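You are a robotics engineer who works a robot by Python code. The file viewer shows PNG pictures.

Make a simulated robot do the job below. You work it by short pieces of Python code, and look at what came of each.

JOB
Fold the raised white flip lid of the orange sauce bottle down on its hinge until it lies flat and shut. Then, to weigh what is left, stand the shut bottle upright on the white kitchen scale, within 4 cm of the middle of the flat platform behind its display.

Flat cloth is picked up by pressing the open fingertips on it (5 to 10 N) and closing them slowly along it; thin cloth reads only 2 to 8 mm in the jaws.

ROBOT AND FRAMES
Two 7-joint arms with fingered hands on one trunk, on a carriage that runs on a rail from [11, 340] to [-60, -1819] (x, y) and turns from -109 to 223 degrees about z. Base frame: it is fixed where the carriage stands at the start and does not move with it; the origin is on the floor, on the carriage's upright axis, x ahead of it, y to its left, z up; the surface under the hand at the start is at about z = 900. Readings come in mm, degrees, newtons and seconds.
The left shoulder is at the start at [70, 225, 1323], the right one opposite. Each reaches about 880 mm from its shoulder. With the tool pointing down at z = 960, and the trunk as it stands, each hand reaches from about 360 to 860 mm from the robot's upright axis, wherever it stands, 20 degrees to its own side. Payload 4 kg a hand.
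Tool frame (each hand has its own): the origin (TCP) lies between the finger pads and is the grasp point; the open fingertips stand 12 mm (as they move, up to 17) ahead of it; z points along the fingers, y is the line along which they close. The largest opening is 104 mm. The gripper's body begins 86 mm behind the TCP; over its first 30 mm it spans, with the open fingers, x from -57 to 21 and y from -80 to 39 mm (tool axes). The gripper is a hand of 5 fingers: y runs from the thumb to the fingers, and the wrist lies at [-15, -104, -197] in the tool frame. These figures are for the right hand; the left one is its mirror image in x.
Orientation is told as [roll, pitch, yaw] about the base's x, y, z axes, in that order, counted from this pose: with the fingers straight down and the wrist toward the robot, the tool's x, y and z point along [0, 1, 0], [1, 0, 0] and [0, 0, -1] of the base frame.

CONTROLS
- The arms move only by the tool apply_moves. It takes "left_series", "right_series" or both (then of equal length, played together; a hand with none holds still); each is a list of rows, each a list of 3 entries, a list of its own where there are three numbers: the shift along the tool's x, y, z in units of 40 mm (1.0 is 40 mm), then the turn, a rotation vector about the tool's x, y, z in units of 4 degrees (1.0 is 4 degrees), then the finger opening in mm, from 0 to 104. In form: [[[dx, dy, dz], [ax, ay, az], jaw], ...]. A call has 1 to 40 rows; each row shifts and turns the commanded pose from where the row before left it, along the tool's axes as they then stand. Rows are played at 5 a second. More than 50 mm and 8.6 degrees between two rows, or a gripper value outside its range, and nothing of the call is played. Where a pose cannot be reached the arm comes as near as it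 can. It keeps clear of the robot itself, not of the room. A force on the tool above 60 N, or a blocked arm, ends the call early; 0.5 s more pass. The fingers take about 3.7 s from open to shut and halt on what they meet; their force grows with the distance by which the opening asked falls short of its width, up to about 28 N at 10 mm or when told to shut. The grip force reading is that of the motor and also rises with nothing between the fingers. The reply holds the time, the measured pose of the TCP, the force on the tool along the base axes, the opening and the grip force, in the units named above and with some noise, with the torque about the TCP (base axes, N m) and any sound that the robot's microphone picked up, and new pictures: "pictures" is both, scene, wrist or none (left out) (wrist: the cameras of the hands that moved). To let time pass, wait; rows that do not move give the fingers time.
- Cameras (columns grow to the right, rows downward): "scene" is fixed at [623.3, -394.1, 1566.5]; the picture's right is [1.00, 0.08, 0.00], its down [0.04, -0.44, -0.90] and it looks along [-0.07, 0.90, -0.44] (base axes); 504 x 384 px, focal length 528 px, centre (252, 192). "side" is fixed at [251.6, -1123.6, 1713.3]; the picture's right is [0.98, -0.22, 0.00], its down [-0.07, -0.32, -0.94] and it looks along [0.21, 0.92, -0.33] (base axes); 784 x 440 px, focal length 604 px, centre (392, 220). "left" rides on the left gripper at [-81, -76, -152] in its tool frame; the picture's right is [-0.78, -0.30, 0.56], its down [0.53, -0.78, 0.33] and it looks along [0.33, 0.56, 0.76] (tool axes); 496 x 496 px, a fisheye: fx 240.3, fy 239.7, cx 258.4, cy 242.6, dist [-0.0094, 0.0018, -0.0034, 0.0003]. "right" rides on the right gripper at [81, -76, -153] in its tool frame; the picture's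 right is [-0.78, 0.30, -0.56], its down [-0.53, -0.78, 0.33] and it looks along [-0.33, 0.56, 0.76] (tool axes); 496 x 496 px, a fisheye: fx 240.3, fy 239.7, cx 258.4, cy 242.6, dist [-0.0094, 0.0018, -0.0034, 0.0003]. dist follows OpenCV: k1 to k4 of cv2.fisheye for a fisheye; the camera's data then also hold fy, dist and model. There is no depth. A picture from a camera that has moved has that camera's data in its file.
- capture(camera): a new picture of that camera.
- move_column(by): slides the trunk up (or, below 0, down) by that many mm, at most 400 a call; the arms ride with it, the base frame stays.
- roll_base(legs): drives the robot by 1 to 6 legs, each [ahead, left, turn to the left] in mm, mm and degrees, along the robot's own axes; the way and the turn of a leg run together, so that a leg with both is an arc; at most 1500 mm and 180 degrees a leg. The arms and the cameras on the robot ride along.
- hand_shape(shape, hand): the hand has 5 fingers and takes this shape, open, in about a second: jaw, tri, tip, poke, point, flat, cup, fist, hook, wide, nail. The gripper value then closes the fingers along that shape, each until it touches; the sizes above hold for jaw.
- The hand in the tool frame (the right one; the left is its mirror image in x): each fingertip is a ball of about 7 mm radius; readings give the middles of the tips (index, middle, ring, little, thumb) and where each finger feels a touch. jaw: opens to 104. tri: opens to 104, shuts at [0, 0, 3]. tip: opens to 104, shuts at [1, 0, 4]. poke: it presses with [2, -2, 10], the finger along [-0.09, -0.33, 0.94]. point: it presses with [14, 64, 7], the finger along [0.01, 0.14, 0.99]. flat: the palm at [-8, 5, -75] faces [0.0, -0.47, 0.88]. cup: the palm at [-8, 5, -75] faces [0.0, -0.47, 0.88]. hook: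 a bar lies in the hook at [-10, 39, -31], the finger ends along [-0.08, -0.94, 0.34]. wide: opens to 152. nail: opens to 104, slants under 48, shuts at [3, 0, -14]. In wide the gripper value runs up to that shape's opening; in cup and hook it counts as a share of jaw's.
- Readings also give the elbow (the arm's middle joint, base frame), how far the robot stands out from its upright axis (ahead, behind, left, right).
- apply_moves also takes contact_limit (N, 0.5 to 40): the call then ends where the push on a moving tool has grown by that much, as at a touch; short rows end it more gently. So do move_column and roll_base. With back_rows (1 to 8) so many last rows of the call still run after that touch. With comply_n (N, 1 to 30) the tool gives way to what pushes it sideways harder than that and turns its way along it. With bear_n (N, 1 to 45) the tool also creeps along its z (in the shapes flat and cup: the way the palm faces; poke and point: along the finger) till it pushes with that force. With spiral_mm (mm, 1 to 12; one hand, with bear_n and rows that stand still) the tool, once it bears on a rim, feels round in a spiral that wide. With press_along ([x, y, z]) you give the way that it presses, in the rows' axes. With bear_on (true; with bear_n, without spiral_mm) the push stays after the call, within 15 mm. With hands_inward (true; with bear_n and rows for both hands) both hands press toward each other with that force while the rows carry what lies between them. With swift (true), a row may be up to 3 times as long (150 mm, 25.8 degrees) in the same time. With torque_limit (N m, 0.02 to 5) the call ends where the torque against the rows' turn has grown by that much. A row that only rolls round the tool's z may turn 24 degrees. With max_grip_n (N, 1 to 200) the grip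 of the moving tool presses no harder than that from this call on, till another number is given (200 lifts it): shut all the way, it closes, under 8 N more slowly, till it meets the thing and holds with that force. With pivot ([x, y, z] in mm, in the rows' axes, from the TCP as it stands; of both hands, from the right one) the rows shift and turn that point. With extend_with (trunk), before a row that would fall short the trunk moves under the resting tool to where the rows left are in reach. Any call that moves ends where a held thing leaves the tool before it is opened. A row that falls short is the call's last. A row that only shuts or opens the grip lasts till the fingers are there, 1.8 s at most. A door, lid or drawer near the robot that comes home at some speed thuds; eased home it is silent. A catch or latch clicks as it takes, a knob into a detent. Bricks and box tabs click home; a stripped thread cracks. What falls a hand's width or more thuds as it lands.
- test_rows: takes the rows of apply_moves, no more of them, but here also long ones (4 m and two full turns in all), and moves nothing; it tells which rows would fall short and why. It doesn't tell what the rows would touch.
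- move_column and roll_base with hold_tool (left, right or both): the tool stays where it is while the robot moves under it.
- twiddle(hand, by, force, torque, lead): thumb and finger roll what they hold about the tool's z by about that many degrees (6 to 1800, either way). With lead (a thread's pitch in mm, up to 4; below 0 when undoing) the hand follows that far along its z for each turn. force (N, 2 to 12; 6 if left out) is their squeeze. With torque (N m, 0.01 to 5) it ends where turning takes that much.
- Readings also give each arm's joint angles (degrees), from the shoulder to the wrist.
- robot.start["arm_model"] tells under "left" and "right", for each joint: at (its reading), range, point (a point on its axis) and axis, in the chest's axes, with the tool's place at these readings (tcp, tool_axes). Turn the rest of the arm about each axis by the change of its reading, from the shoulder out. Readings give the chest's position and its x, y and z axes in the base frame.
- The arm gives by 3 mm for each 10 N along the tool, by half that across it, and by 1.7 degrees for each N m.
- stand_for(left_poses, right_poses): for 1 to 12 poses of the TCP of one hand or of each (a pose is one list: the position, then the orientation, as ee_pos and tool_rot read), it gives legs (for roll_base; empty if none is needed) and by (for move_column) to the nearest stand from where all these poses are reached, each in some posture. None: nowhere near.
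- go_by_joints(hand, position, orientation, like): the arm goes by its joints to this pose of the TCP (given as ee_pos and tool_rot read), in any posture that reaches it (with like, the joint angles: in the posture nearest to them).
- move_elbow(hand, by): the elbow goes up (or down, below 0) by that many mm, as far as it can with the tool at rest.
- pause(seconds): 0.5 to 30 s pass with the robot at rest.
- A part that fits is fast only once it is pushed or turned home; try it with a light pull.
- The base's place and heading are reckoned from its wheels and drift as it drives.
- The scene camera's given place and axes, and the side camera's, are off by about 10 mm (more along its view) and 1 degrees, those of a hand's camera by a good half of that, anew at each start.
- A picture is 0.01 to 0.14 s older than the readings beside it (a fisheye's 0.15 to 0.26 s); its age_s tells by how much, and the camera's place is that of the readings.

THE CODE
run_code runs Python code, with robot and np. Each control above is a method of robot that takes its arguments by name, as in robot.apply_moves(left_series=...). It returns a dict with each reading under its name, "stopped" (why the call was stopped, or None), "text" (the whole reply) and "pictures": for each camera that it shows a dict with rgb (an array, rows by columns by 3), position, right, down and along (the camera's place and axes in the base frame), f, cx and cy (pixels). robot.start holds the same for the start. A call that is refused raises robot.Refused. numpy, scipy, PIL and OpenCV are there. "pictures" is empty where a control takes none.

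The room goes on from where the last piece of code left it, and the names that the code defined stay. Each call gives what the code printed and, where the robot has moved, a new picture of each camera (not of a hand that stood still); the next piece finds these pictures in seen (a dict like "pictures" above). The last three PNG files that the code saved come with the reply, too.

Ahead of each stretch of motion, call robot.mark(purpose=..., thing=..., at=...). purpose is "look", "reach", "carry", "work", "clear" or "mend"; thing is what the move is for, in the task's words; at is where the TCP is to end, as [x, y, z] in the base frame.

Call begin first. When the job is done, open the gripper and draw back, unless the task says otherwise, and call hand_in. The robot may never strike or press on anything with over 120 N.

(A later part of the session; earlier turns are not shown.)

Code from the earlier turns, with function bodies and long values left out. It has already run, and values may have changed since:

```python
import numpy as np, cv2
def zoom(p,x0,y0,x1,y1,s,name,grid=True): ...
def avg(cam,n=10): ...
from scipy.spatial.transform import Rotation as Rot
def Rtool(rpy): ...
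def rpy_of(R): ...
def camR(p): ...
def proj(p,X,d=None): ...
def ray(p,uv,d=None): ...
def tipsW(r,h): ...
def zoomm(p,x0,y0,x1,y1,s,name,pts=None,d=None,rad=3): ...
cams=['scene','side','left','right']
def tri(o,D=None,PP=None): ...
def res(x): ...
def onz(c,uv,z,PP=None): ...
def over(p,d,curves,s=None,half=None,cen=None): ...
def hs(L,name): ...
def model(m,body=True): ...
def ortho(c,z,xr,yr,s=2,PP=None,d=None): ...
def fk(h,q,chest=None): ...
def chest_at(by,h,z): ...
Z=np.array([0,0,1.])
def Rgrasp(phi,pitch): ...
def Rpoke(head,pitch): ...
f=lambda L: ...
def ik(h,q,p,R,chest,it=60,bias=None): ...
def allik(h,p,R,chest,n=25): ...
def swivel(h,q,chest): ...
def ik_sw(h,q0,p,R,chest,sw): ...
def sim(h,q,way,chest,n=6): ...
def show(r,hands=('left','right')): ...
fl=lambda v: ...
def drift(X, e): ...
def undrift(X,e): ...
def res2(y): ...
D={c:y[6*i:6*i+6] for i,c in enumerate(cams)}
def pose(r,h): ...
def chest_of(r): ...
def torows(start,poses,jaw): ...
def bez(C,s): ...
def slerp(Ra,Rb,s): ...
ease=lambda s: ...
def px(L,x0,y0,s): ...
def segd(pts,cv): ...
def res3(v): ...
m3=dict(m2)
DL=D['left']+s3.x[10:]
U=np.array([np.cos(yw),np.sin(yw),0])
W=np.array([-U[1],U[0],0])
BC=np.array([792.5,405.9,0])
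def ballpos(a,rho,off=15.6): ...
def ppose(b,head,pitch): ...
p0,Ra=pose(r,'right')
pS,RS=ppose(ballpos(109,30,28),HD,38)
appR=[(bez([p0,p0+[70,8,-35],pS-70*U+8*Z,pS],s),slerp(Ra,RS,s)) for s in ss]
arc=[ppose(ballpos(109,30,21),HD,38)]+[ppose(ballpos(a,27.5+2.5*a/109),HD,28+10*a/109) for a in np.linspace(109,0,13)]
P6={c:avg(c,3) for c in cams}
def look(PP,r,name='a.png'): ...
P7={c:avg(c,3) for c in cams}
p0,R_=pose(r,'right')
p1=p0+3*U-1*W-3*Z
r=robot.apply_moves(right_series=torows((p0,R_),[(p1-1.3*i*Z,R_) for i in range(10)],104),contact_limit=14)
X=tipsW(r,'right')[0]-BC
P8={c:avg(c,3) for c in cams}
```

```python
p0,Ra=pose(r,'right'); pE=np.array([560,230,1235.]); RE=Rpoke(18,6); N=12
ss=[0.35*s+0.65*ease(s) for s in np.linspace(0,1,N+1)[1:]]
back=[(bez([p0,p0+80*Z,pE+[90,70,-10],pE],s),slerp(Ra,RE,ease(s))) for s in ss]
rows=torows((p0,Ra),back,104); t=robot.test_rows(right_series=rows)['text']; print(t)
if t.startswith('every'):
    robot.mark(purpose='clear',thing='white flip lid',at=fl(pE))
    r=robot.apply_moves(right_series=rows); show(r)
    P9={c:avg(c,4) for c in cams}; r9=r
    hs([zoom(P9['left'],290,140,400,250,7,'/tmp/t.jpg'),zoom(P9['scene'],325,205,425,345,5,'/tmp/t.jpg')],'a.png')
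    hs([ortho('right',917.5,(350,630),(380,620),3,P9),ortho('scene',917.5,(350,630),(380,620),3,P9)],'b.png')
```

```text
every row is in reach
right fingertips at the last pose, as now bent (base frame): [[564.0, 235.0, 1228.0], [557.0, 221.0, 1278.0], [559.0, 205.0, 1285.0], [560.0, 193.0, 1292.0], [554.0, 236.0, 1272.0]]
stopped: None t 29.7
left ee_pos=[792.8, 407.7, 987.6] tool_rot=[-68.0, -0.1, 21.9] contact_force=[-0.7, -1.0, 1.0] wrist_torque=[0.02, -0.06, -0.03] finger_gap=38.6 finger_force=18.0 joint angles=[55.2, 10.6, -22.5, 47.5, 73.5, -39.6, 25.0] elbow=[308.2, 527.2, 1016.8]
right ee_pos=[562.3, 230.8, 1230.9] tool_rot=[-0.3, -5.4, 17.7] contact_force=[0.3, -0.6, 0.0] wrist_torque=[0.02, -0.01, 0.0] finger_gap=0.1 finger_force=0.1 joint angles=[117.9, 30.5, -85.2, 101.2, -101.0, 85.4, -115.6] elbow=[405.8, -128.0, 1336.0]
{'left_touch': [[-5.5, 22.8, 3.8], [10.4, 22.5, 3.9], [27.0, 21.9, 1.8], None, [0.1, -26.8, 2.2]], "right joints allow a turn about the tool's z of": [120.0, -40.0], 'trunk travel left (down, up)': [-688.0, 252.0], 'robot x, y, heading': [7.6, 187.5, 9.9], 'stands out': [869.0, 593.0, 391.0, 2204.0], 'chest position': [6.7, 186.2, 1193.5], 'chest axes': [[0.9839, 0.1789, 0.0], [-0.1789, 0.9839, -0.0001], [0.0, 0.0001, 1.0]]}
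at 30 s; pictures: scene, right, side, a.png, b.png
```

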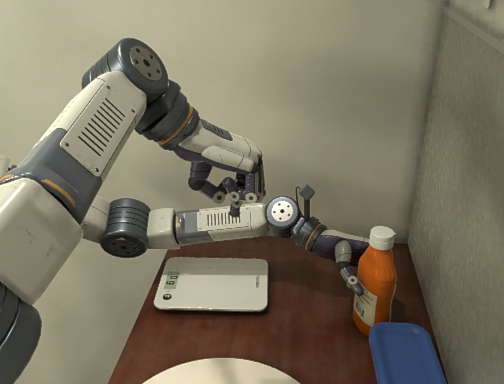

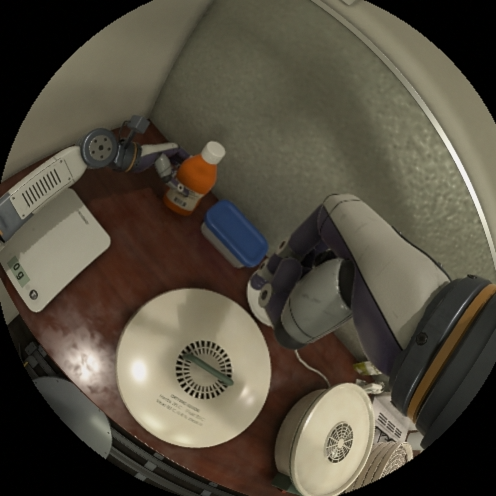

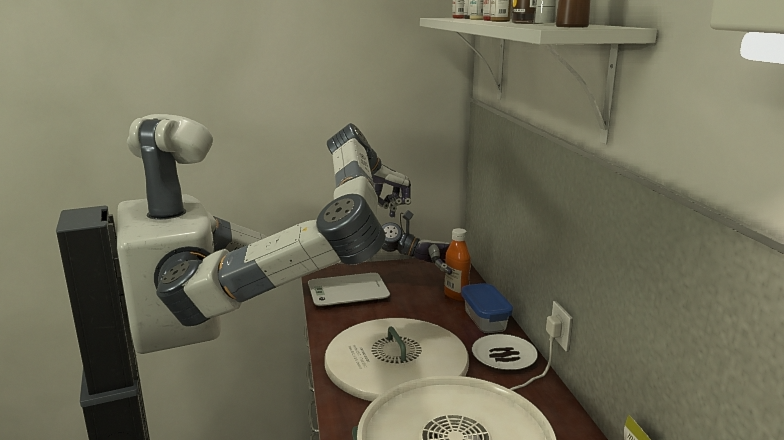

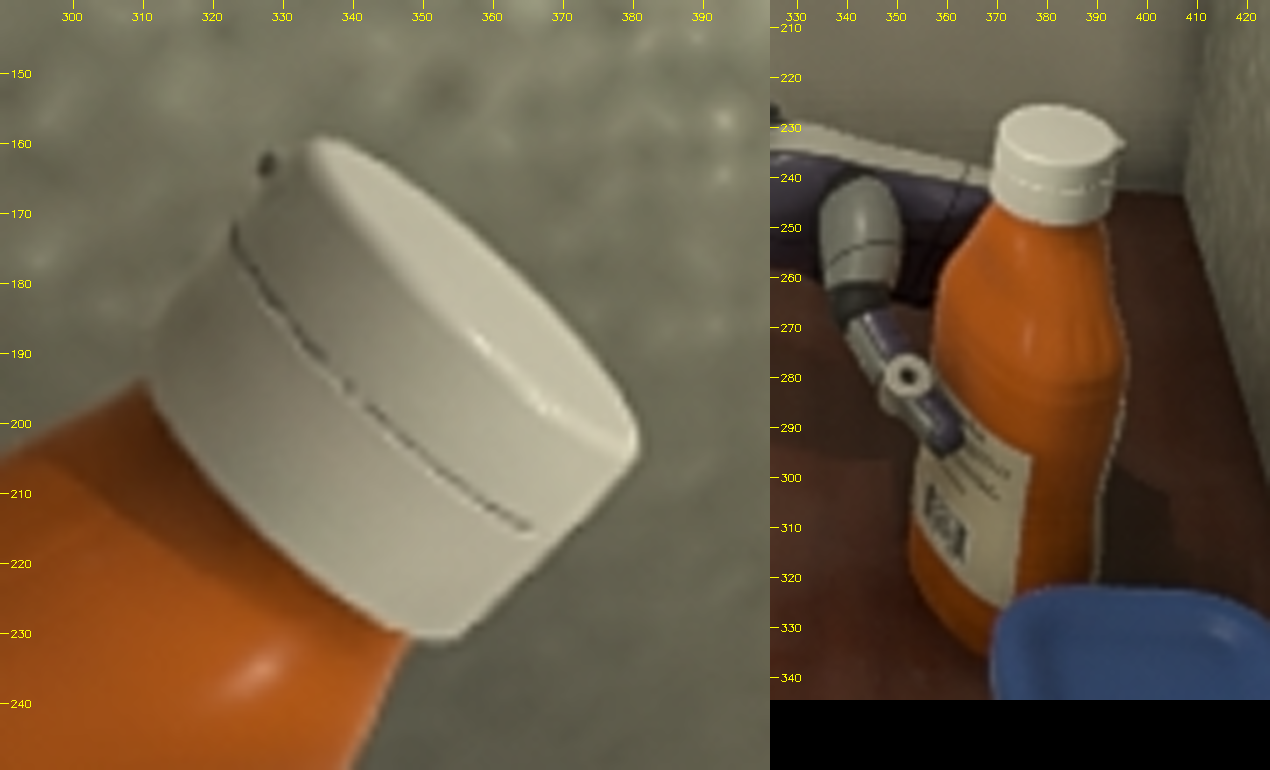

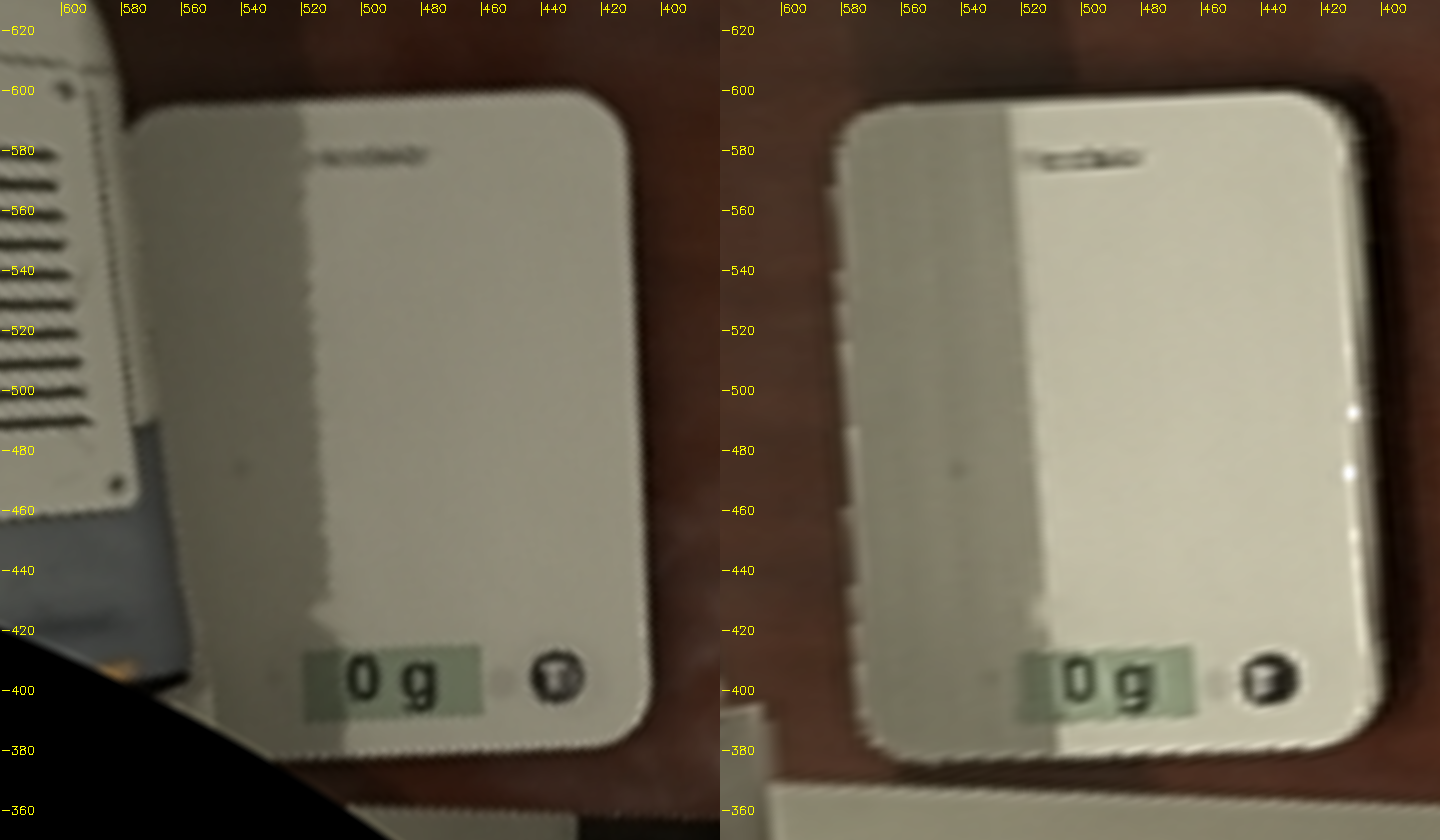

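```python
p0,Ra=pose(r,'left'); boff=Ra.T@(BC+p0[2]*Z-p0); print(boff)
RS_=Rot.from_euler('z',28,degrees=True).as_matrix()@Ra
SC=np.array([509,496,0.]); pSet=SC+(p0[2]+18.5)*Z-RS_@boff; pHov=pSet+13*Z; N=20
ss=[0.3*s+0.7*ease(s) for s in np.linspace(0,1,N+1)[1:]]
carry=[(bez([p0,p0+55*Z,p0+[-40,10,75],pHov+[45,-14,45],pHov+22*Z,pHov],s),slerp(Ra,RS_,ease((s-.12)/.8))) for s in ss]
dh=RS_[:,2]*[1,1,0]; dh/=np.linalg.norm(dh)
ret=[(bez([pSet,pSet-50*dh+25*Z,pSet-78*dh+60*Z,pSet-80*dh+130*Z],s),RS_) for s in np.linspace(0,1,9)]
q=np.array(r['left_joint angles']); ch=chest_of(r)
for p,R in carry+ret:
    q,e=ik('left',q,p,R,ch); pts=fk('left',q,ch)[2]
    print(p.round(),q.round(),'el',pts[3].round(),'wr',pts[5].round(),round(e,1))
print(robot.test_rows(left_series=torows((p0,Ra),carry+ret,0))['text'])
```

```text
[-0.59 -0.95  1.44]
[793. 408. 993.] [ 55.  11. -23.  48.  73. -40.  26.] el [ 307.  528. 1018.] wr [ 625.  544. 1053.] 0.0
[ 792.  408. 1000.] [ 56.  11. -23.  49.  72. -41.  27.] el [ 307.  530. 1019.] wr [ 624.  544. 1060.] 0.1
[ 789.  409. 1009.] [ 56.  12. -23.  51.  71. -41.  30.] el [ 305.  534. 1020.] wr [ 622.  545. 1069.] 0.0
[ 784.  410. 1018.] [ 55.  13. -24.  54.  70. -42.  33.] el [ 301.  540. 1018.] wr [ 616.  546. 1078.] 0.0
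[ 774.  413. 1027.] [ 54.  15. -24.  59.  68. -43.  37.] el [ 294.  549. 1013.] wr [ 605.  548. 1087.] 0.0
[ 759.  418. 1036.] [ 51.  17. -24.  66.  64. -43.  44.] el [ 281.  560. 1004.] wr [ 588.  548. 1095.] 0.0
[ 739.  424. 1042.] [ 48.  20. -24.  74.  60. -44.  52.] el [263. 574. 992.] wr [ 563.  549. 1102.] 0.0
[ 714.  432. 1048.] [ 44.  23. -23.  83.  54. -46.  60.] el [241. 587. 979.] wr [ 532.  548. 1108.] 0.0
[ 684.  441. 1051.] [ 39.  26. -21.  92.  48. -48.  68.] el [215. 599. 966.] wr [ 497.  548. 1111.] 0.0
[ 652.  451. 1053.] [ 34.  29. -18. 101.  42. -50.  76.] el [187. 607. 953.] wr [ 459.  546. 1113.] 0.0
[ 620.  462. 1053.] [ 28.  30. -15. 110.  37. -52.  81.] el [159. 613. 941.] wr [ 421.  545. 1112.] 0.0
[ 590.  471. 1051.] [ 22.  32. -12. 117.  32. -55.  86.] el [131. 616. 932.] wr [ 387.  543. 1111.] 0.0
[ 564.  480. 1047.] [ 17.  33.  -9. 122.  29. -56.  89.] el [105. 617. 924.] wr [ 357.  540. 1107.] 0.0
[ 543.  486. 1043.] [ 13.  33.  -7. 126.  26. -57.  91.] el [ 84. 615. 919.] wr [ 334.  539. 1103.] 0.0
[ 528.  491. 1038.] [  9.  33.  -5. 129.  24. -57.  93.] el [ 66. 613. 915.] wr [ 318.  538. 1098.] 0.0
[ 518.  495. 1033.] [  6.  33.  -3. 131.  23. -57.  93.] el [ 53. 611. 912.] wr [ 307.  537. 1093.] 0.0
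[ 512.  496. 1029.] [  5.  33.  -3. 131.  23. -56.  93.] el [ 44. 610. 911.] wr [ 301.  538. 1089.] 0.0
[ 510.  497. 1025.] [  3.  33.  -2. 131.  22. -55.  93.] el [ 38. 610. 910.] wr [ 298.  539. 1084.] 0.1
[ 509.  498. 1021.] [  3.  33.  -2. 131.  22. -55.  93.] el [ 35. 609. 910.] wr [ 297.  539. 1081.] 0.0
[ 508.  498. 1019.] [  2.  33.  -2. 131.  22. -54.  93.] el [ 34. 608. 909.] wr [ 297.  539. 1079.] 0.0
[ 508.  498. 1006.] [  1.  33.  -2. 130.  21. -52.  92.] el [ 26. 604. 907.] wr [ 297.  539. 1066.] 0.0
[ 495.  509. 1016.] [ -1.  35.   1. 132.  24. -52.  93.] el [ 13. 616. 916.] wr [ 283.  551. 1076.] 0.0
[ 483.  519. 1027.] [ -3.  38.   4. 134.  28. -53.  93.] el [  3. 627. 925.] wr [ 271.  561. 1087.] 0.0
[ 473.  528. 1040.] [ -5.  40.   8. 136.  31. -53.  94.] el [ -5. 637. 934.] wr [ 261.  569. 1100.] 0.0
[ 464.  535. 1054.] [ -5.  42.  11. 137.  34. -54.  94.] el [-10. 647. 943.] wr [ 252.  576. 1114.] 0.0
[ 457.  541. 1071.] [ -5.  44.  14. 138.  37. -56.  95.] el [-10. 656. 952.] wr [ 246.  582. 1131.] 0.0
[ 452.  545. 1090.] [ -4.  46.  16. 139.  40. -58.  96.] el [ -7. 667. 962.] wr [ 240.  587. 1150.] 0.0
[ 449.  548. 1111.] [ -2.  49.  18. 140.  43. -61.  97.] el [  1. 678. 974.] wr [ 237.  589. 1171.] 0.0
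[ 447.  549. 1136.] [  2.  52.  19. 140.  47. -64.  99.] el [ 13. 691. 989.] wr [ 236.  591. 1196.] 0.0
every row is in reach
left fingertips at the last pose, as now bent (base frame): [[469.0, 565.0, 1140.0], [464.0, 569.0, 1125.0], [457.0, 576.0, 1110.0], [441.0, 583.0, 1101.0], [430.0, 523.0, 1135.0]]
at 30 s; pictures: scene, side
```

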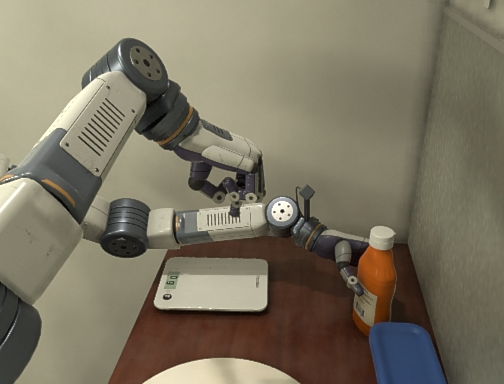

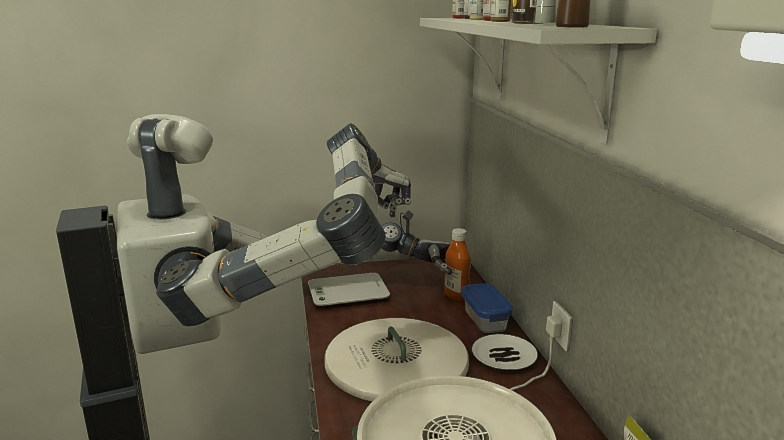

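```python
def plan(turn,verbose=False):
    RS_=Rot.from_euler('z',turn,degrees=True).as_matrix()@Ra
    pSet=SC+(p0[2]+18.5)*Z-RS_@boff; pHov=pSet+13*Z
    carry=[(bez([p0,p0+55*Z,p0+[-40,0,75],pHov+[50,-30,45],pHov+22*Z,pHov],s),slerp(Ra,RS_,ease((s-.12)/.72))) for s in ss]
    dh=RS_[:,2]*[1,1,0]; dh/=np.linalg.norm(dh)
    RE=Rgrasp(-68+turn+8,40)
    ret=[(bez([pSet,pSet-25*dh+35*Z,pSet-45*dh+110*Z,pSet-60*dh+[0,-25,205]],s),slerp(RS_,RE,ease((s-.2)/.8))) for s in np.linspace(0,1,11)]
    q=np.array(r['left_joint angles']); el=[]
    for p,R in carry+ret:
        q,e=ik('left',q,p,R,ch); pts=fk('left',q,ch)[2]; el.append([pts[3][1],q[3],e])
        if verbose: print(p.round(),q.round(),'el',pts[3].round(),'wr',pts[5].round(),round(e,1))
    el=np.array(el); print(turn,el[:20].max(0),el[20:].max(0))
    return carry,ret,pSet,RS_
for t in (36,44,52,60): plan(t)
carry,ret,pSet,RS_=plan(46,True)
print(robot.test_rows(left_series=torows((p0,Ra),carry+ret,0))['text'])
```

```text
36 [585.55 134.17   0.08] [715.86 142.     7.15]
44 [575.4 135.6   0.1] [725.95 142.    21.22]
52 [570.42 135.68   0.08] [535.26 142.    57.63]
60 [566.44 134.41   0.08] [496.64 142.    52.88]
[793. 408. 993.] [ 55.  11. -23.  48.  73. -40.  26.] el [ 307.  528. 1018.] wr [ 625.  544. 1053.] 0.0
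[ 792.  408. 1000.] [ 56.  11. -23.  49.  72. -41.  27.] el [ 307.  530. 1019.] wr [ 624.  544. 1060.] 0.1
[ 789.  408. 1009.] [ 56.  12. -23.  51.  71. -41.  30.] el [ 305.  534. 1019.] wr [ 622.  544. 1069.] 0.0
[ 784.  409. 1018.] [ 55.  13. -24.  54.  70. -42.  33.] el [ 301.  539. 1018.] wr [ 616.  545. 1078.] 0.0
[ 774.  411. 1027.] [ 53.  15. -24.  60.  67. -42.  39.] el [ 293.  548. 1011.] wr [ 604.  543. 1087.] 0.0
[ 760.  414. 1036.] [ 51.  17. -25.  68.  61. -42.  48.] el [ 279.  559. 1000.] wr [ 584.  539. 1095.] 0.0
[ 740.  419. 1042.] [ 47.  20. -25.  77.  51. -43.  60.] el [260. 569. 986.] wr [ 556.  532. 1102.] 0.0
[ 715.  425. 1048.] [ 42.  21. -23.  88.  40. -46.  72.] el [238. 574. 968.] wr [ 522.  522. 1108.] 0.0
[ 685.  434. 1051.] [ 36.  21. -20.  98.  29. -51.  82.] el [215. 573. 948.] wr [ 483.  509. 1111.] 0.0
[ 653.  443. 1053.] [ 31.  21. -18. 107.  19. -57.  89.] el [192. 567. 929.] wr [ 444.  496. 1113.] 0.0
[ 621.  454. 1053.] [ 26.  20. -16. 116.  10. -62.  95.] el [169. 559. 912.] wr [ 408.  483. 1112.] 0.0
[ 591.  464. 1051.] [ 21.  19. -15. 122.   2. -67.  99.] el [148. 550. 900.] wr [ 376.  472. 1111.] 0.0
[ 565.  473. 1047.] [ 17.  19. -14. 127.  -3. -70. 101.] el [128. 544. 890.] wr [ 350.  465. 1107.] 0.0
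[ 544.  481. 1043.] [ 14.  19. -13. 131.  -7. -72. 103.] el [110. 540. 884.] wr [ 330.  461. 1103.] 0.0
[ 529.  488. 1038.] [ 11.  19. -12. 133.  -8. -72. 103.] el [ 93. 540. 880.] wr [ 315.  462. 1098.] 0.0
[ 518.  492. 1033.] [  8.  20. -11. 135.  -8. -71. 104.] el [ 79. 543. 879.] wr [ 304.  466. 1093.] 0.0
[ 512.  495. 1029.] [  6.  21. -10. 136.  -8. -70. 104.] el [ 68. 545. 878.] wr [ 298.  469. 1089.] 0.0
[ 509.  497. 1025.] [  5.  21. -10. 136.  -8. -70. 104.] el [ 62. 545. 878.] wr [ 295.  471. 1085.] 0.1
[ 508.  497. 1021.] [  4.  21. -10. 136.  -8. -69. 104.] el [ 58. 545. 878.] wr [ 294.  471. 1081.] 0.0
[ 508.  497. 1019.] [  4.  21. -10. 136.  -8. -68. 105.] el [ 56. 545. 877.] wr [ 294.  471. 1079.] 0.0
[ 508.  497. 1006.] [  2.  21. -10. 134.  -9. -66. 105.] el [ 46. 542. 876.] wr [ 294.  471. 1066.] 0.0
[ 501.  500. 1018.] [  3.  22.  -9. 137.  -8. -68. 105.] el [ 47. 547. 878.] wr [ 287.  474. 1078.] 0.0
[ 495.  503. 1032.] [  4.  23.  -8. 139.  -6. -71. 104.] el [ 52. 553. 880.] wr [ 281.  477. 1092.] 0.0
[ 488.  505. 1048.] [  6.  23.  -7. 141.  -4. -76. 103.] el [ 64. 559. 884.] wr [ 275.  477. 1110.] 0.0
[ 482.  506. 1066.] [ 11.  23.  -8. 142.  -2. -84. 102.] el [ 87. 565. 889.] wr [ 275.  476. 1133.] 6.6
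[ 477.  507. 1086.] [ 17.  23.  -8. 142.  -1. -94. 100.] el [120. 570. 900.] wr [ 281.  473. 1160.] 19.1
[ 471.  507. 1108.] [  25.   23.  -10.  142.   -0. -105.   98.] el [161. 574. 917.] wr [ 284.  467. 1193.] 22.4
[ 466.  506. 1132.] [  34.   22.  -12.  142.    1. -113.   96.] el [203. 579. 943.] wr [ 283.  458. 1229.] 14.2
[ 461.  504. 1157.] [  52.   41.  -27.  142.   21. -113.  120.] el [ 211.  670. 1043.] wr [ 277.  448. 1265.] 54.9
[ 457.  500. 1183.] [  85.   57.  -58.  141.   46. -113.  145.] el [ 184.  726. 1185.] wr [ 274.  439. 1297.] 0.9
[ 452.  495. 1211.] [  97.   56.  -65.  139.   54. -113.  147.] el [ 184.  725. 1227.] wr [ 271.  432. 1326.] 0.1
46 [574.23 135.75   0.08] [726.23 142.    54.88]
every row is in reach
left fingertips at the last pose, as now bent (base frame): [[466.0, 519.0, 1213.0], [455.0, 522.0, 1200.0], [442.0, 525.0, 1190.0], [423.0, 526.0, 1186.0], [448.0, 464.0, 1209.0]]
at 30 s; pictures: scene, side
```

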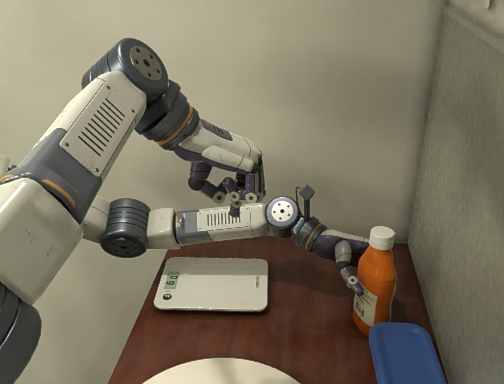

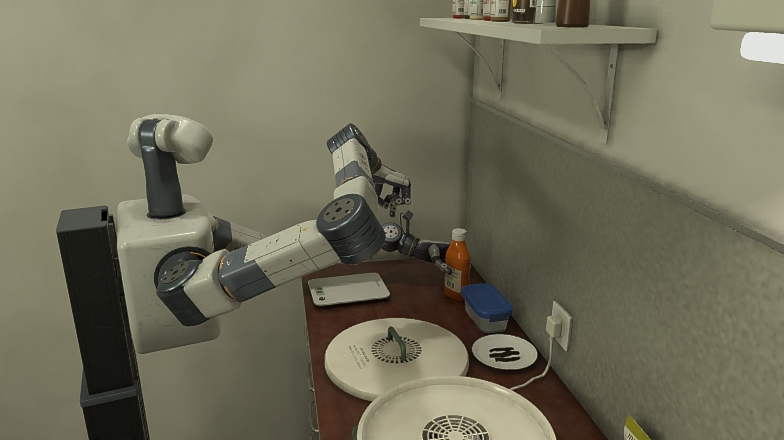

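```python
carry,ret,pSet,RS_=plan(40)
rows=torows((p0,Ra),carry,0); t=robot.test_rows(left_series=rows)['text']; print(t)
if t.startswith('every'):
    robot.mark(purpose='carry',thing='orange sauce bottle',at=fl(pSet))
    r=robot.apply_moves(left_series=rows); show(r,['left'])
    P10={c:avg(c,4) for c in cams}; r10=r
    p,R=pose(r,'left'); b=p+R@boff; dz=b[2]-p0[2]; print(b,dz)
    m4=dict(m3); m4.update(cx=b[0],cy=b[1],yaw=62,ang=0,zt=m3['zt']+dz,zb=m3['zb']+dz,body=[(z+dz,a-2,b_) for z,a,b_ in m3['body']])
    hs([over(P10[c],D[c],model(m4)) for c in ('scene','side','right')],'a.png')
```

```text
40 [580.07 135.05   0.08] [723.93 142.    16.05]
every row is in reach
left fingertips at the last pose, as now bent (base frame): [[526.0, 518.0, 1023.0], [520.0, 521.0, 1008.0], [511.0, 526.0, 993.0], [495.0, 530.0, 984.0], [496.0, 469.0, 1018.0]]
stopped: None t 34.1
left ee_pos=[509.4, 497.0, 1018.6] tool_rot=[-68.0, -0.1, 61.8] contact_force=[0.7, 0.7, -7.0] wrist_torque=[0.02, 0.0, 0.02] finger_gap=39.3 finger_force=17.7 joint angles=[3.7, 25.0, -6.9, 134.8, 1.9, -64.1, 101.5] elbow=[49.5, 566.7, 885.6]
{'left_touch': [[-6.0, 22.2, 4.3], [11.0, 21.4, 4.4], [28.1, 21.8, 1.2], None, [0.6, -25.7, 2.7]], "left joints allow a turn about the tool's z of": [330.0, -60.0], 'trunk travel left (down, up)': [-688.0, 252.0], 'robot x, y, heading': [7.6, 187.5, 9.9], 'stands out': [596.0, 593.0, 436.0, 2204.0], 'chest position': [7.0, 188.5, 1192.8], 'chest axes': [[0.9839, 0.1789, -0.0007], [-0.1789, 0.9839, -0.0002], [0.0006, 0.0003, 1.0]]}
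[ 510.32  495.43 1018.6 ] 31.0
at 34 s; pictures: scene, left, side, a.png
```

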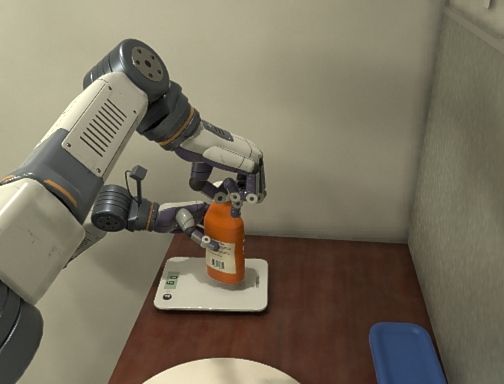

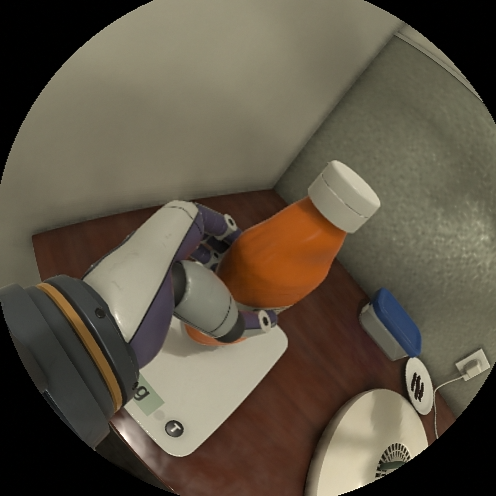

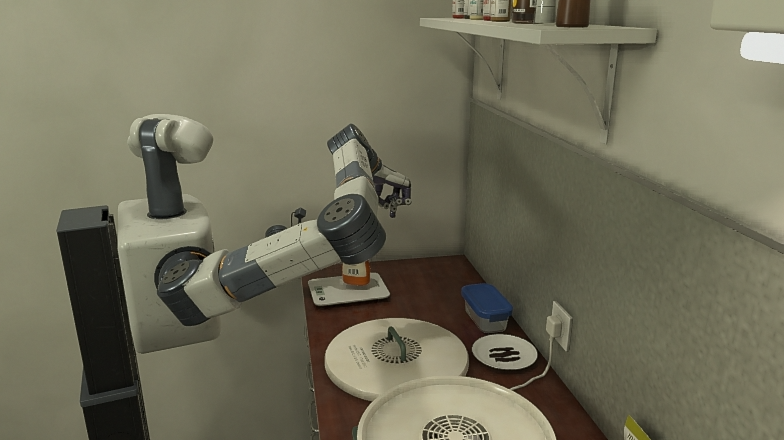

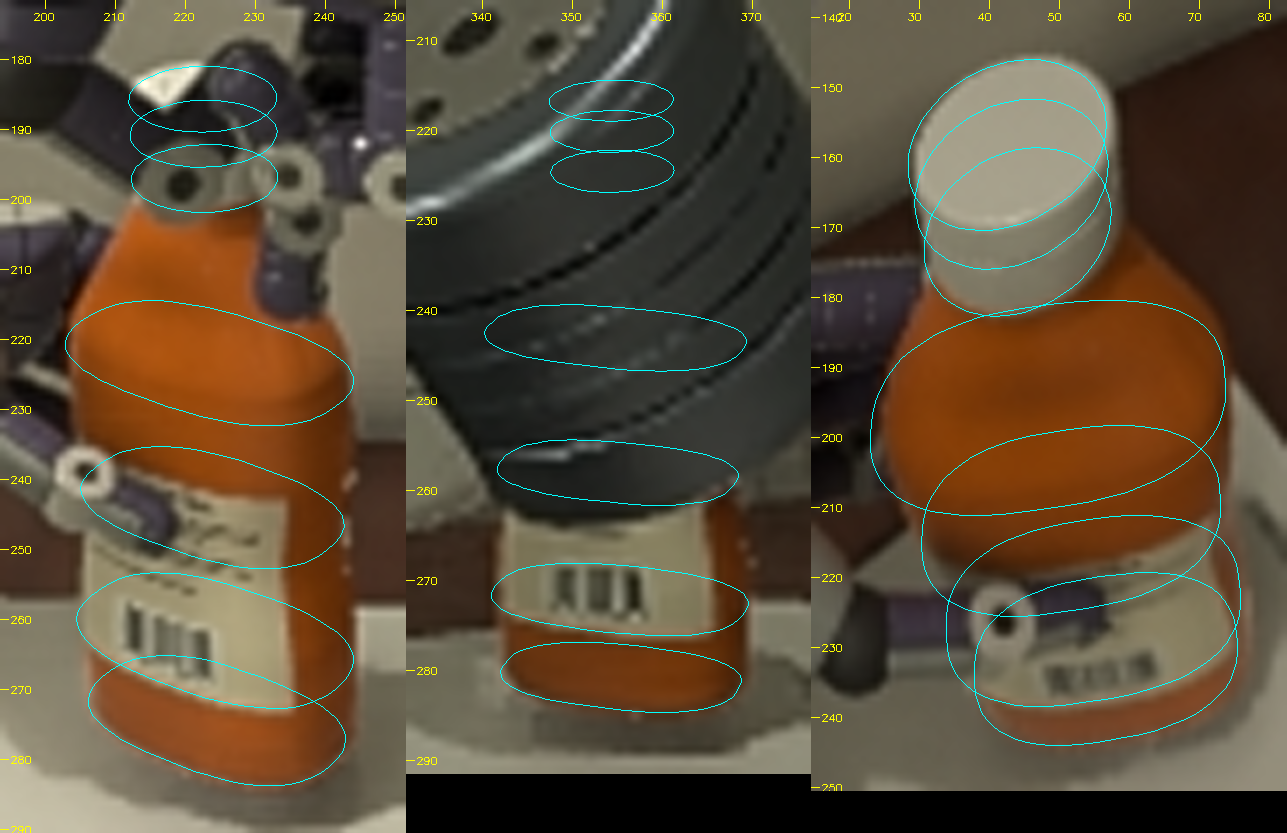

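```python
p,R=pose(r,'left')
dzs=np.cumsum([3,3,2.5,2,2,1.5,1.5,1.5,1.5,1.5,1.5])
r=robot.apply_moves(left_series=torows((p,R),[(p-d*Z,R) for d in dzs],0),contact_limit=5.5); show(r,['left'])
P11={c:avg(c,3) for c in cams}
hs([zoom(P11['scene'],145,180,285,320,5,'/tmp/t.jpg'),ortho('right',917.5,(350,630),(380,620),2.5,P11)],'a.png')
```

```text
stopped: stopped in row 9 (left hand): the force on the tool changed by as much as was asked; the commanded pose now lies on the row's line, as far along as the tool got t 36.4
left ee_pos=[507.1, 497.6, 1004.9] tool_rot=[-68.1, -0.3, 61.7] contact_force=[1.2, -0.2, -2.4] wrist_torque=[0.06, 0.0, 0.02] finger_gap=39.6 finger_force=18.4 joint angles=[1.2, 24.2, -6.9, 133.7, 0.4, -60.6, 101.3] elbow=[36.7, 560.7, 879.6]
{'left_touch': [[-4.7, 23.2, 3.8], [9.6, 21.8, 3.8], [27.6, 20.8, 1.2], None, [-0.5, -26.3, 2.9]], "left joints allow a turn about the tool's z of": [330.0, -90.0], 'trunk travel left (down, up)': [-688.0, 252.0], 'robot x, y, heading': [7.6, 187.5, 9.9], 'stands out': [595.0, 593.0, 431.0, 2204.0], 'chest position': [5.1, 187.6, 1193.0], 'chest axes': [[0.9839, 0.1789, -0.0001], [-0.1789, 0.9839, 0.0], [0.0001, 0.0, 1.0]], 'stopped in row 9 (left hand)': "the force on the tool changed by as much as was asked; the commanded pose now lies on the row's line, as far along as the tool got"}
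at 36 s; pictures: scene, left, side, a.png
```

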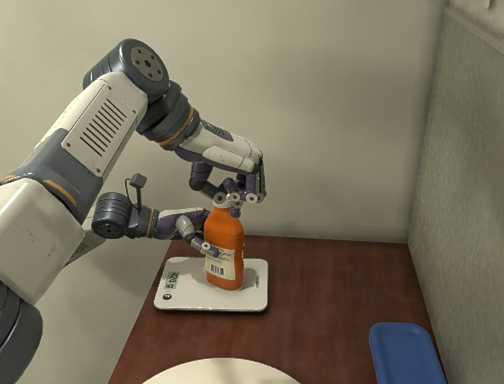

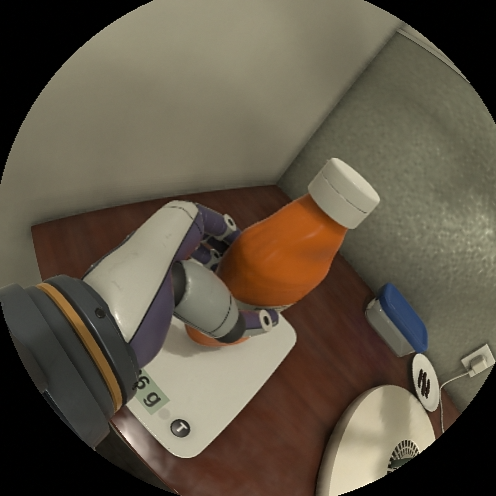

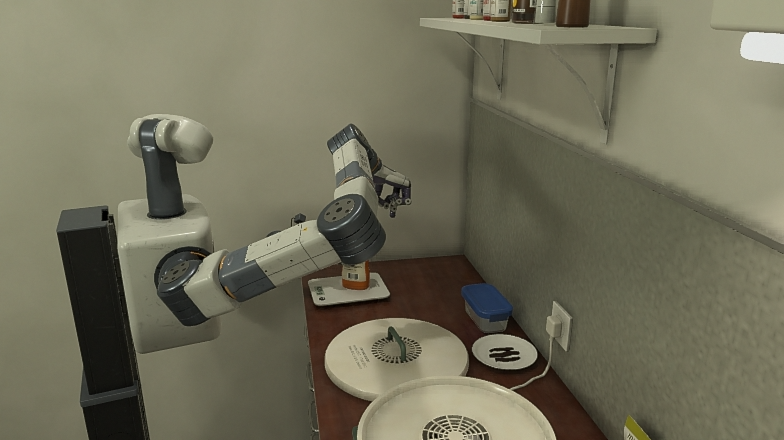

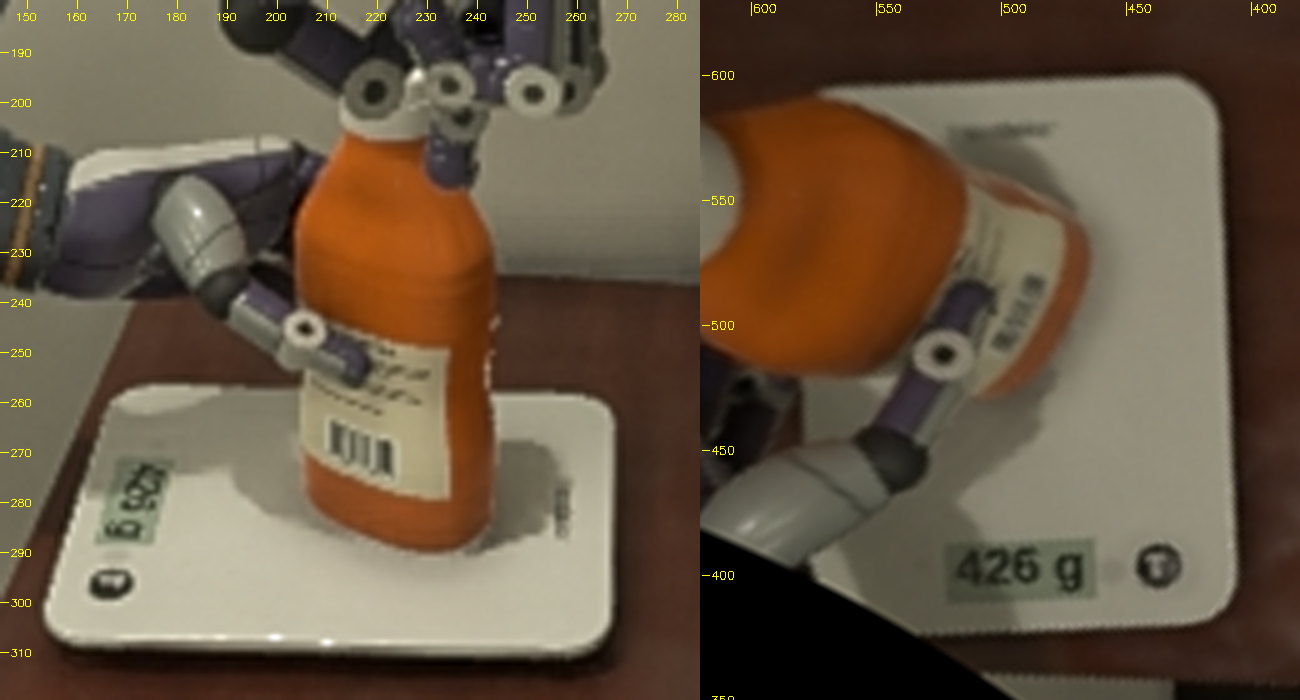

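```python
p,R=pose(r,'left'); p1=p-0.7*Z; p2=p1-24*R[:,2]
rows=torows((p,R),[(p1,R),(p1,R),(p1-6*R[:,2],R),(p1-13*R[:,2],R),(p1-20*R[:,2],R),(p2,R)],[0,78,104,104,104,104])
t=robot.test_rows(left_series=rows)['text']; print(t)
q,e=ik('left',r['left_joint angles'],p2,R,chest_of(r)); print(q,fk('left',q,chest_of(r))[2][3])
robot.mark(purpose='clear',thing='orange sauce bottle',at=fl(p2+210*Z))
if t.startswith('every'):
    r=robot.apply_moves(left_series=rows); show(r,['left'])
    if r['stopped'] is None and r['left_finger_gap']>95 and not r.get('left_touch'):
        r=robot.move_column(by=210); show(r)
P12={c:avg(c,4) for c in cams}; r12=r
hs([zoom(P12['scene'],145,170,285,320,5,'/tmp/t.jpg'),ortho('left',917.5,(350,630),(380,620),2.5,P12,DL)],'a.png')
```

```text
every row is in reach
left fingertips at the last pose, as now bent (base frame): [[506.0, 529.0, 1018.0], [501.0, 532.0, 1004.0], [491.0, 536.0, 989.0], [475.0, 541.0, 979.0], [477.0, 479.0, 1014.0]]
[ -1.55  26.81  -3.62 137.03   3.41 -61.22 101.5 ] [ 18.   573.42 888.59]
stopped: None t 38.7
left ee_pos=[487.2, 508.3, 1014.5] tool_rot=[-67.8, 0.1, 62.3] contact_force=[-0.1, 0.0, 0.0] wrist_torque=[-0.03, 0.07, -0.02] finger_gap=97.0 finger_force=0.0 joint angles=[-1.2, 26.1, -3.5, 137.3, 3.2, -62.6, 101.1] elbow=[22.0, 569.0, 886.0]
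{"left joints allow a turn about the tool's z of": [330.0, -60.0], 'trunk travel left (down, up)': [-688.0, 252.0], 'robot x, y, heading': [7.6, 187.5, 9.9], 'stands out': [595.0, 593.0, 444.0, 2204.0], 'chest position': [4.9, 187.6, 1193.0], 'chest axes': [[0.9839, 0.1789, 0.0001], [-0.1789, 0.9839, 0.0], [-0.0001, 0.0, 1.0]]}
stopped: None t 41.8
left ee_pos=[487.0, 508.5, 1223.7] tool_rot=[-67.8, 0.1, 62.2] contact_force=[-0.1, 0.2, -0.1] wrist_torque=[-0.01, -0.02, 0.0] finger_gap=97.0 finger_force=0.1 joint angles=[-1.4, 26.6, -3.8, 137.2, 3.0, -62.2, 101.7] elbow=[22.7, 570.7, 1100.2]
right ee_pos=[561.3, 230.8, 1440.4] tool_rot=[-0.5, -5.4, 17.6] contact_force=[0.8, 0.2, 0.3] wrist_torque=[-0.01, -0.03, -0.01] finger_gap=0.1 finger_force=0.1 joint angles=[117.9, 30.6, -85.6, 101.4, -101.0, 85.2, -115.4] elbow=[406.0, -126.7, 1545.7]
{'trunk travel left (down, up)': [-898.0, 42.0], 'robot x, y, heading': [7.6, 187.5, 9.9], 'stands out': [594.0, 593.0, 446.0, 2204.0], 'chest position': [5.8, 187.2, 1402.6], 'chest axes': [[0.9839, 0.1789, 0.0004], [-0.1789, 0.9839, 0.0001], [-0.0004, -0.0001, 1.0]]}
at 47 s; pictures: scene, right, left, side, a.png
```

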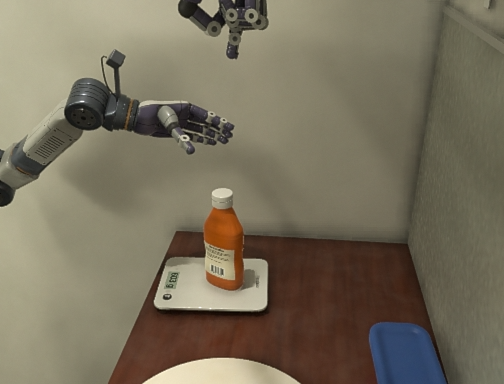

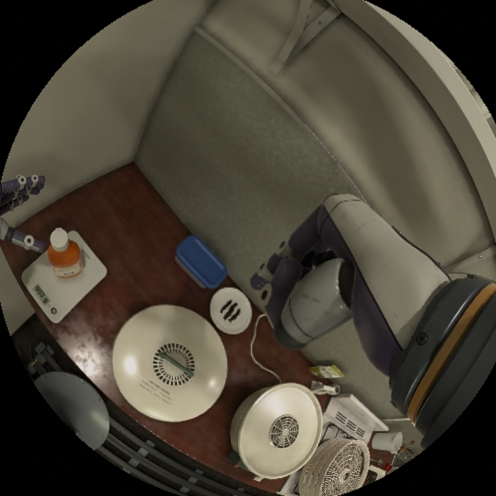

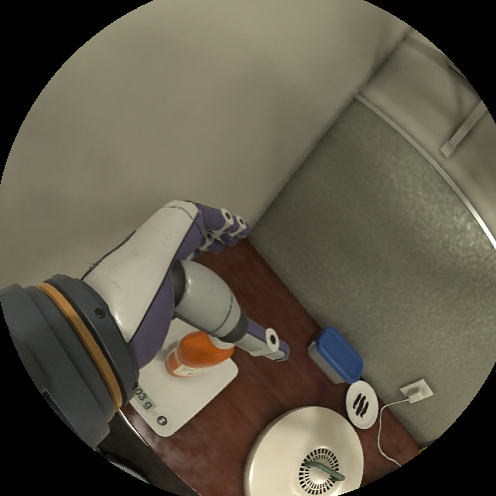

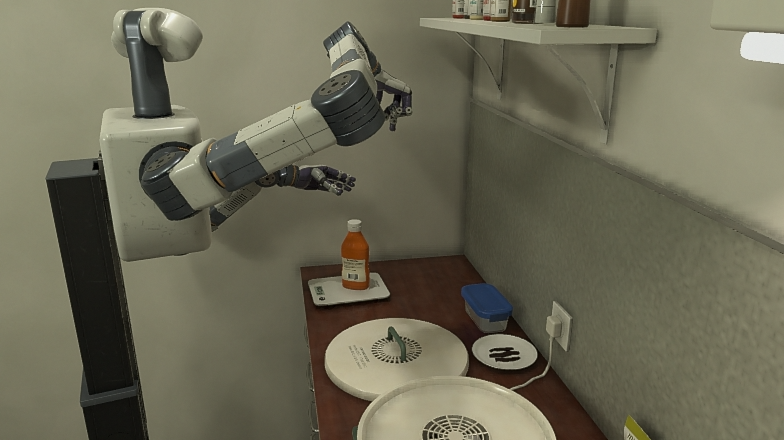

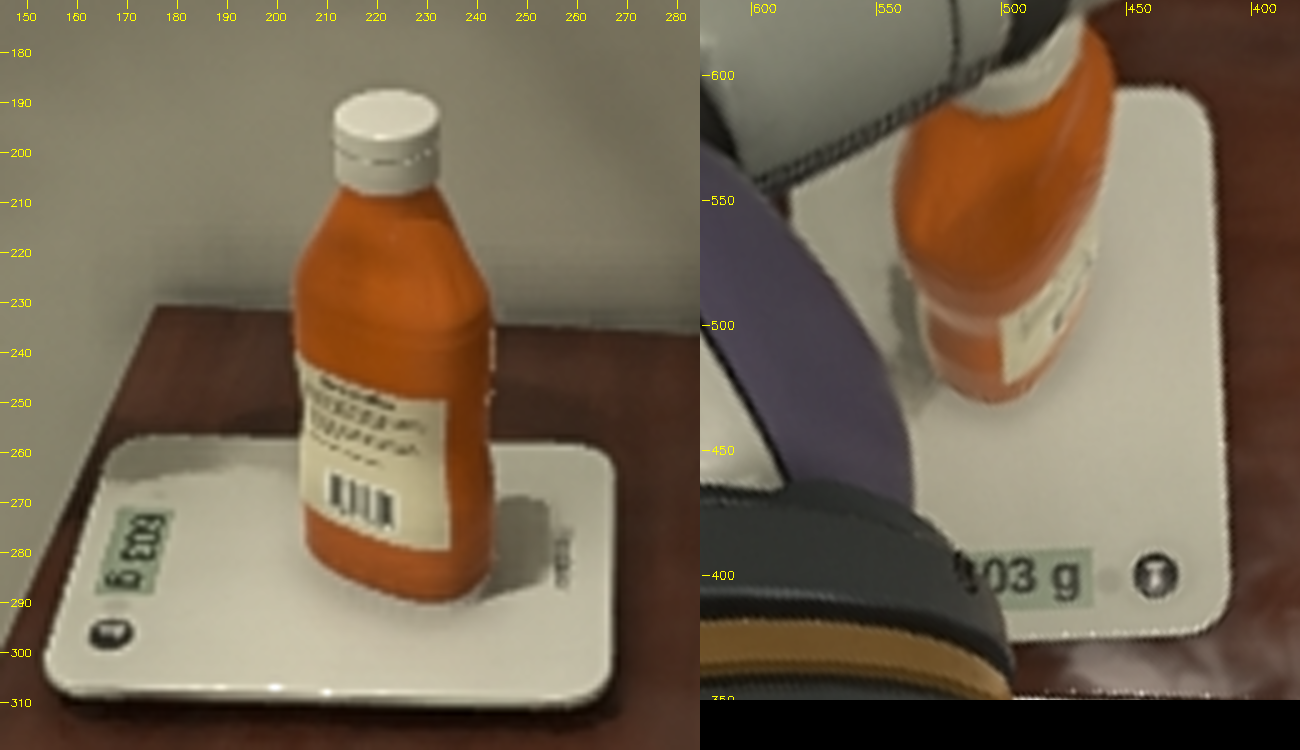

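```python
top=tri({'scene':(221.9,192.6),'side':(354.6,222.3),'right':(58.3,236.8)},D,P12); print(top,np.linalg.norm(top[:2]-SC[:2]))
dz=17.5; m5=dict(m3); m5.update(cx=509,cy=496,yaw=62,ang=0,zt=m3['zt']+dz,zb=m3['zb']+dz,body=[(z+dz,a-2,b_-1) for z,a,b_ in m3['body']])
hs([over(P12[c],D[c],model(m5)) for c in ('scene','side','right')],'a.png')
hs([ortho('right',917.5,(350,630),(380,620),2.5,P12)],'b.png')
```

```text
[ 510.01  496.   1118.81] 1.006571063146164
at 47 s; pictures: a.png, b.png
```

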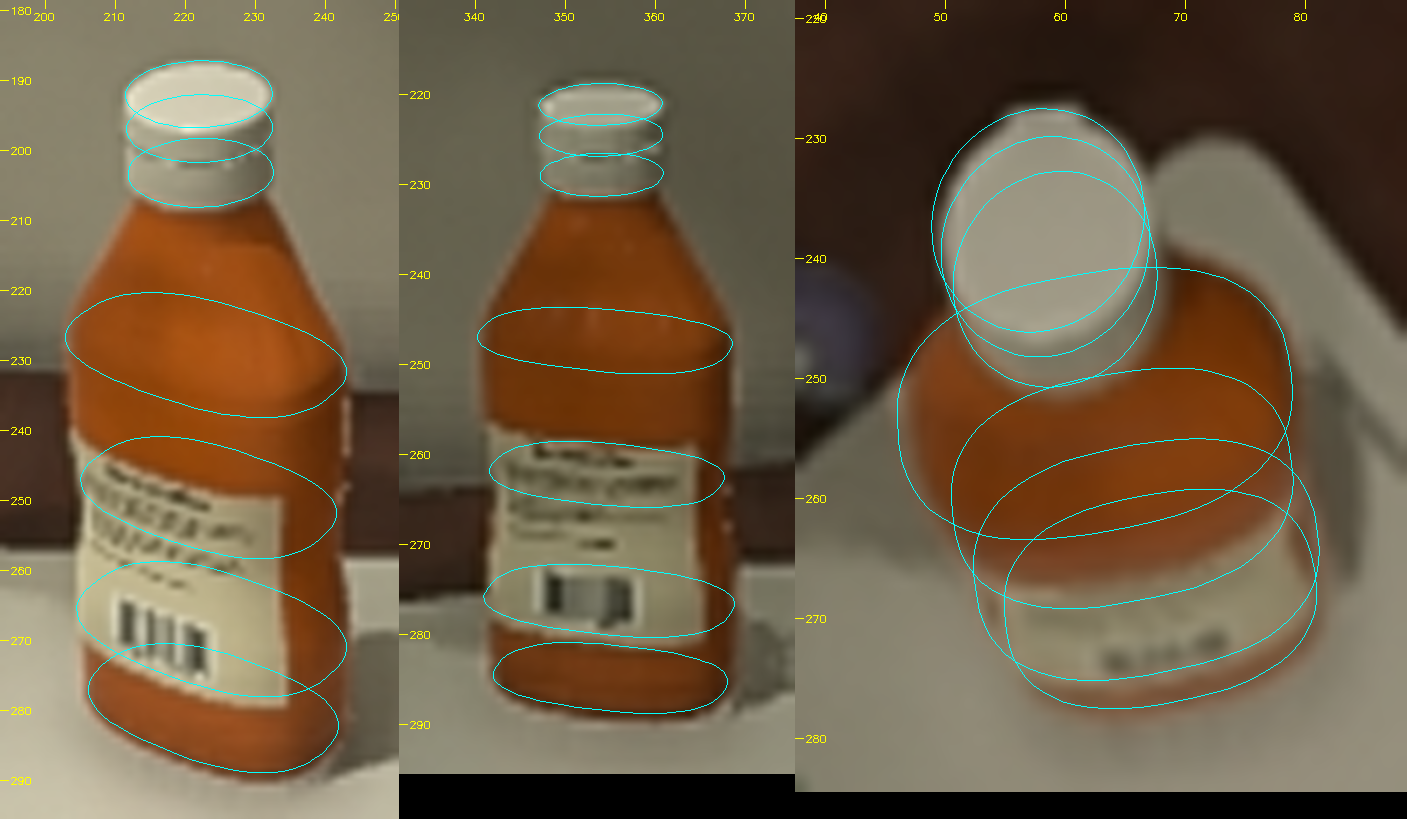

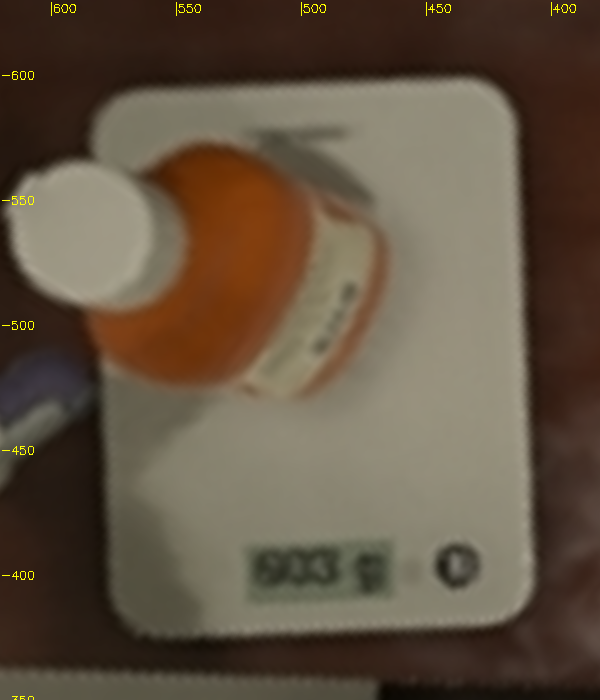

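```python
robot.mark(purpose='clear',thing='white flip lid',at=fl(r['right_ee_pos']))
r=robot.hand_shape(shape='jaw',hand='right'); show(r)
```

```text
stopped: None t 48.1
left ee_pos=[488.7, 507.6, 1223.1] tool_rot=[-67.8, 0.1, 62.2] contact_force=[-0.2, 0.1, -0.1] wrist_torque=[0.02, 0.0, 0.0] finger_gap=97.0 finger_force=0.1 joint angles=[-1.2, 26.5, -3.7, 137.3, 3.1, -62.5, 101.5] elbow=[21.0, 570.6, 1096.6]
right ee_pos=[561.9, 231.5, 1439.9] tool_rot=[-0.3, -5.3, 17.7] contact_force=[0.4, 0.2, 0.6] wrist_torque=[0.02, -0.01, -0.01] finger_gap=94.3 finger_force=0.0 joint angles=[117.9, 30.5, -85.4, 101.2, -101.0, 85.2, -115.6] elbow=[406.0, -126.7, 1545.7]
{'trunk travel left (down, up)': [-898.0, 42.0], 'robot x, y, heading': [7.6, 187.5, 9.9], 'stands out': [626.0, 593.0, 446.0, 2204.0], 'chest position': [5.8, 186.0, 1403.7], 'chest axes': [[0.9839, 0.1789, 0.0], [-0.1789, 0.9839, 0.0], [0.0, 0.0, 1.0]]}
at 48 s; pictures: scene, right, side
```

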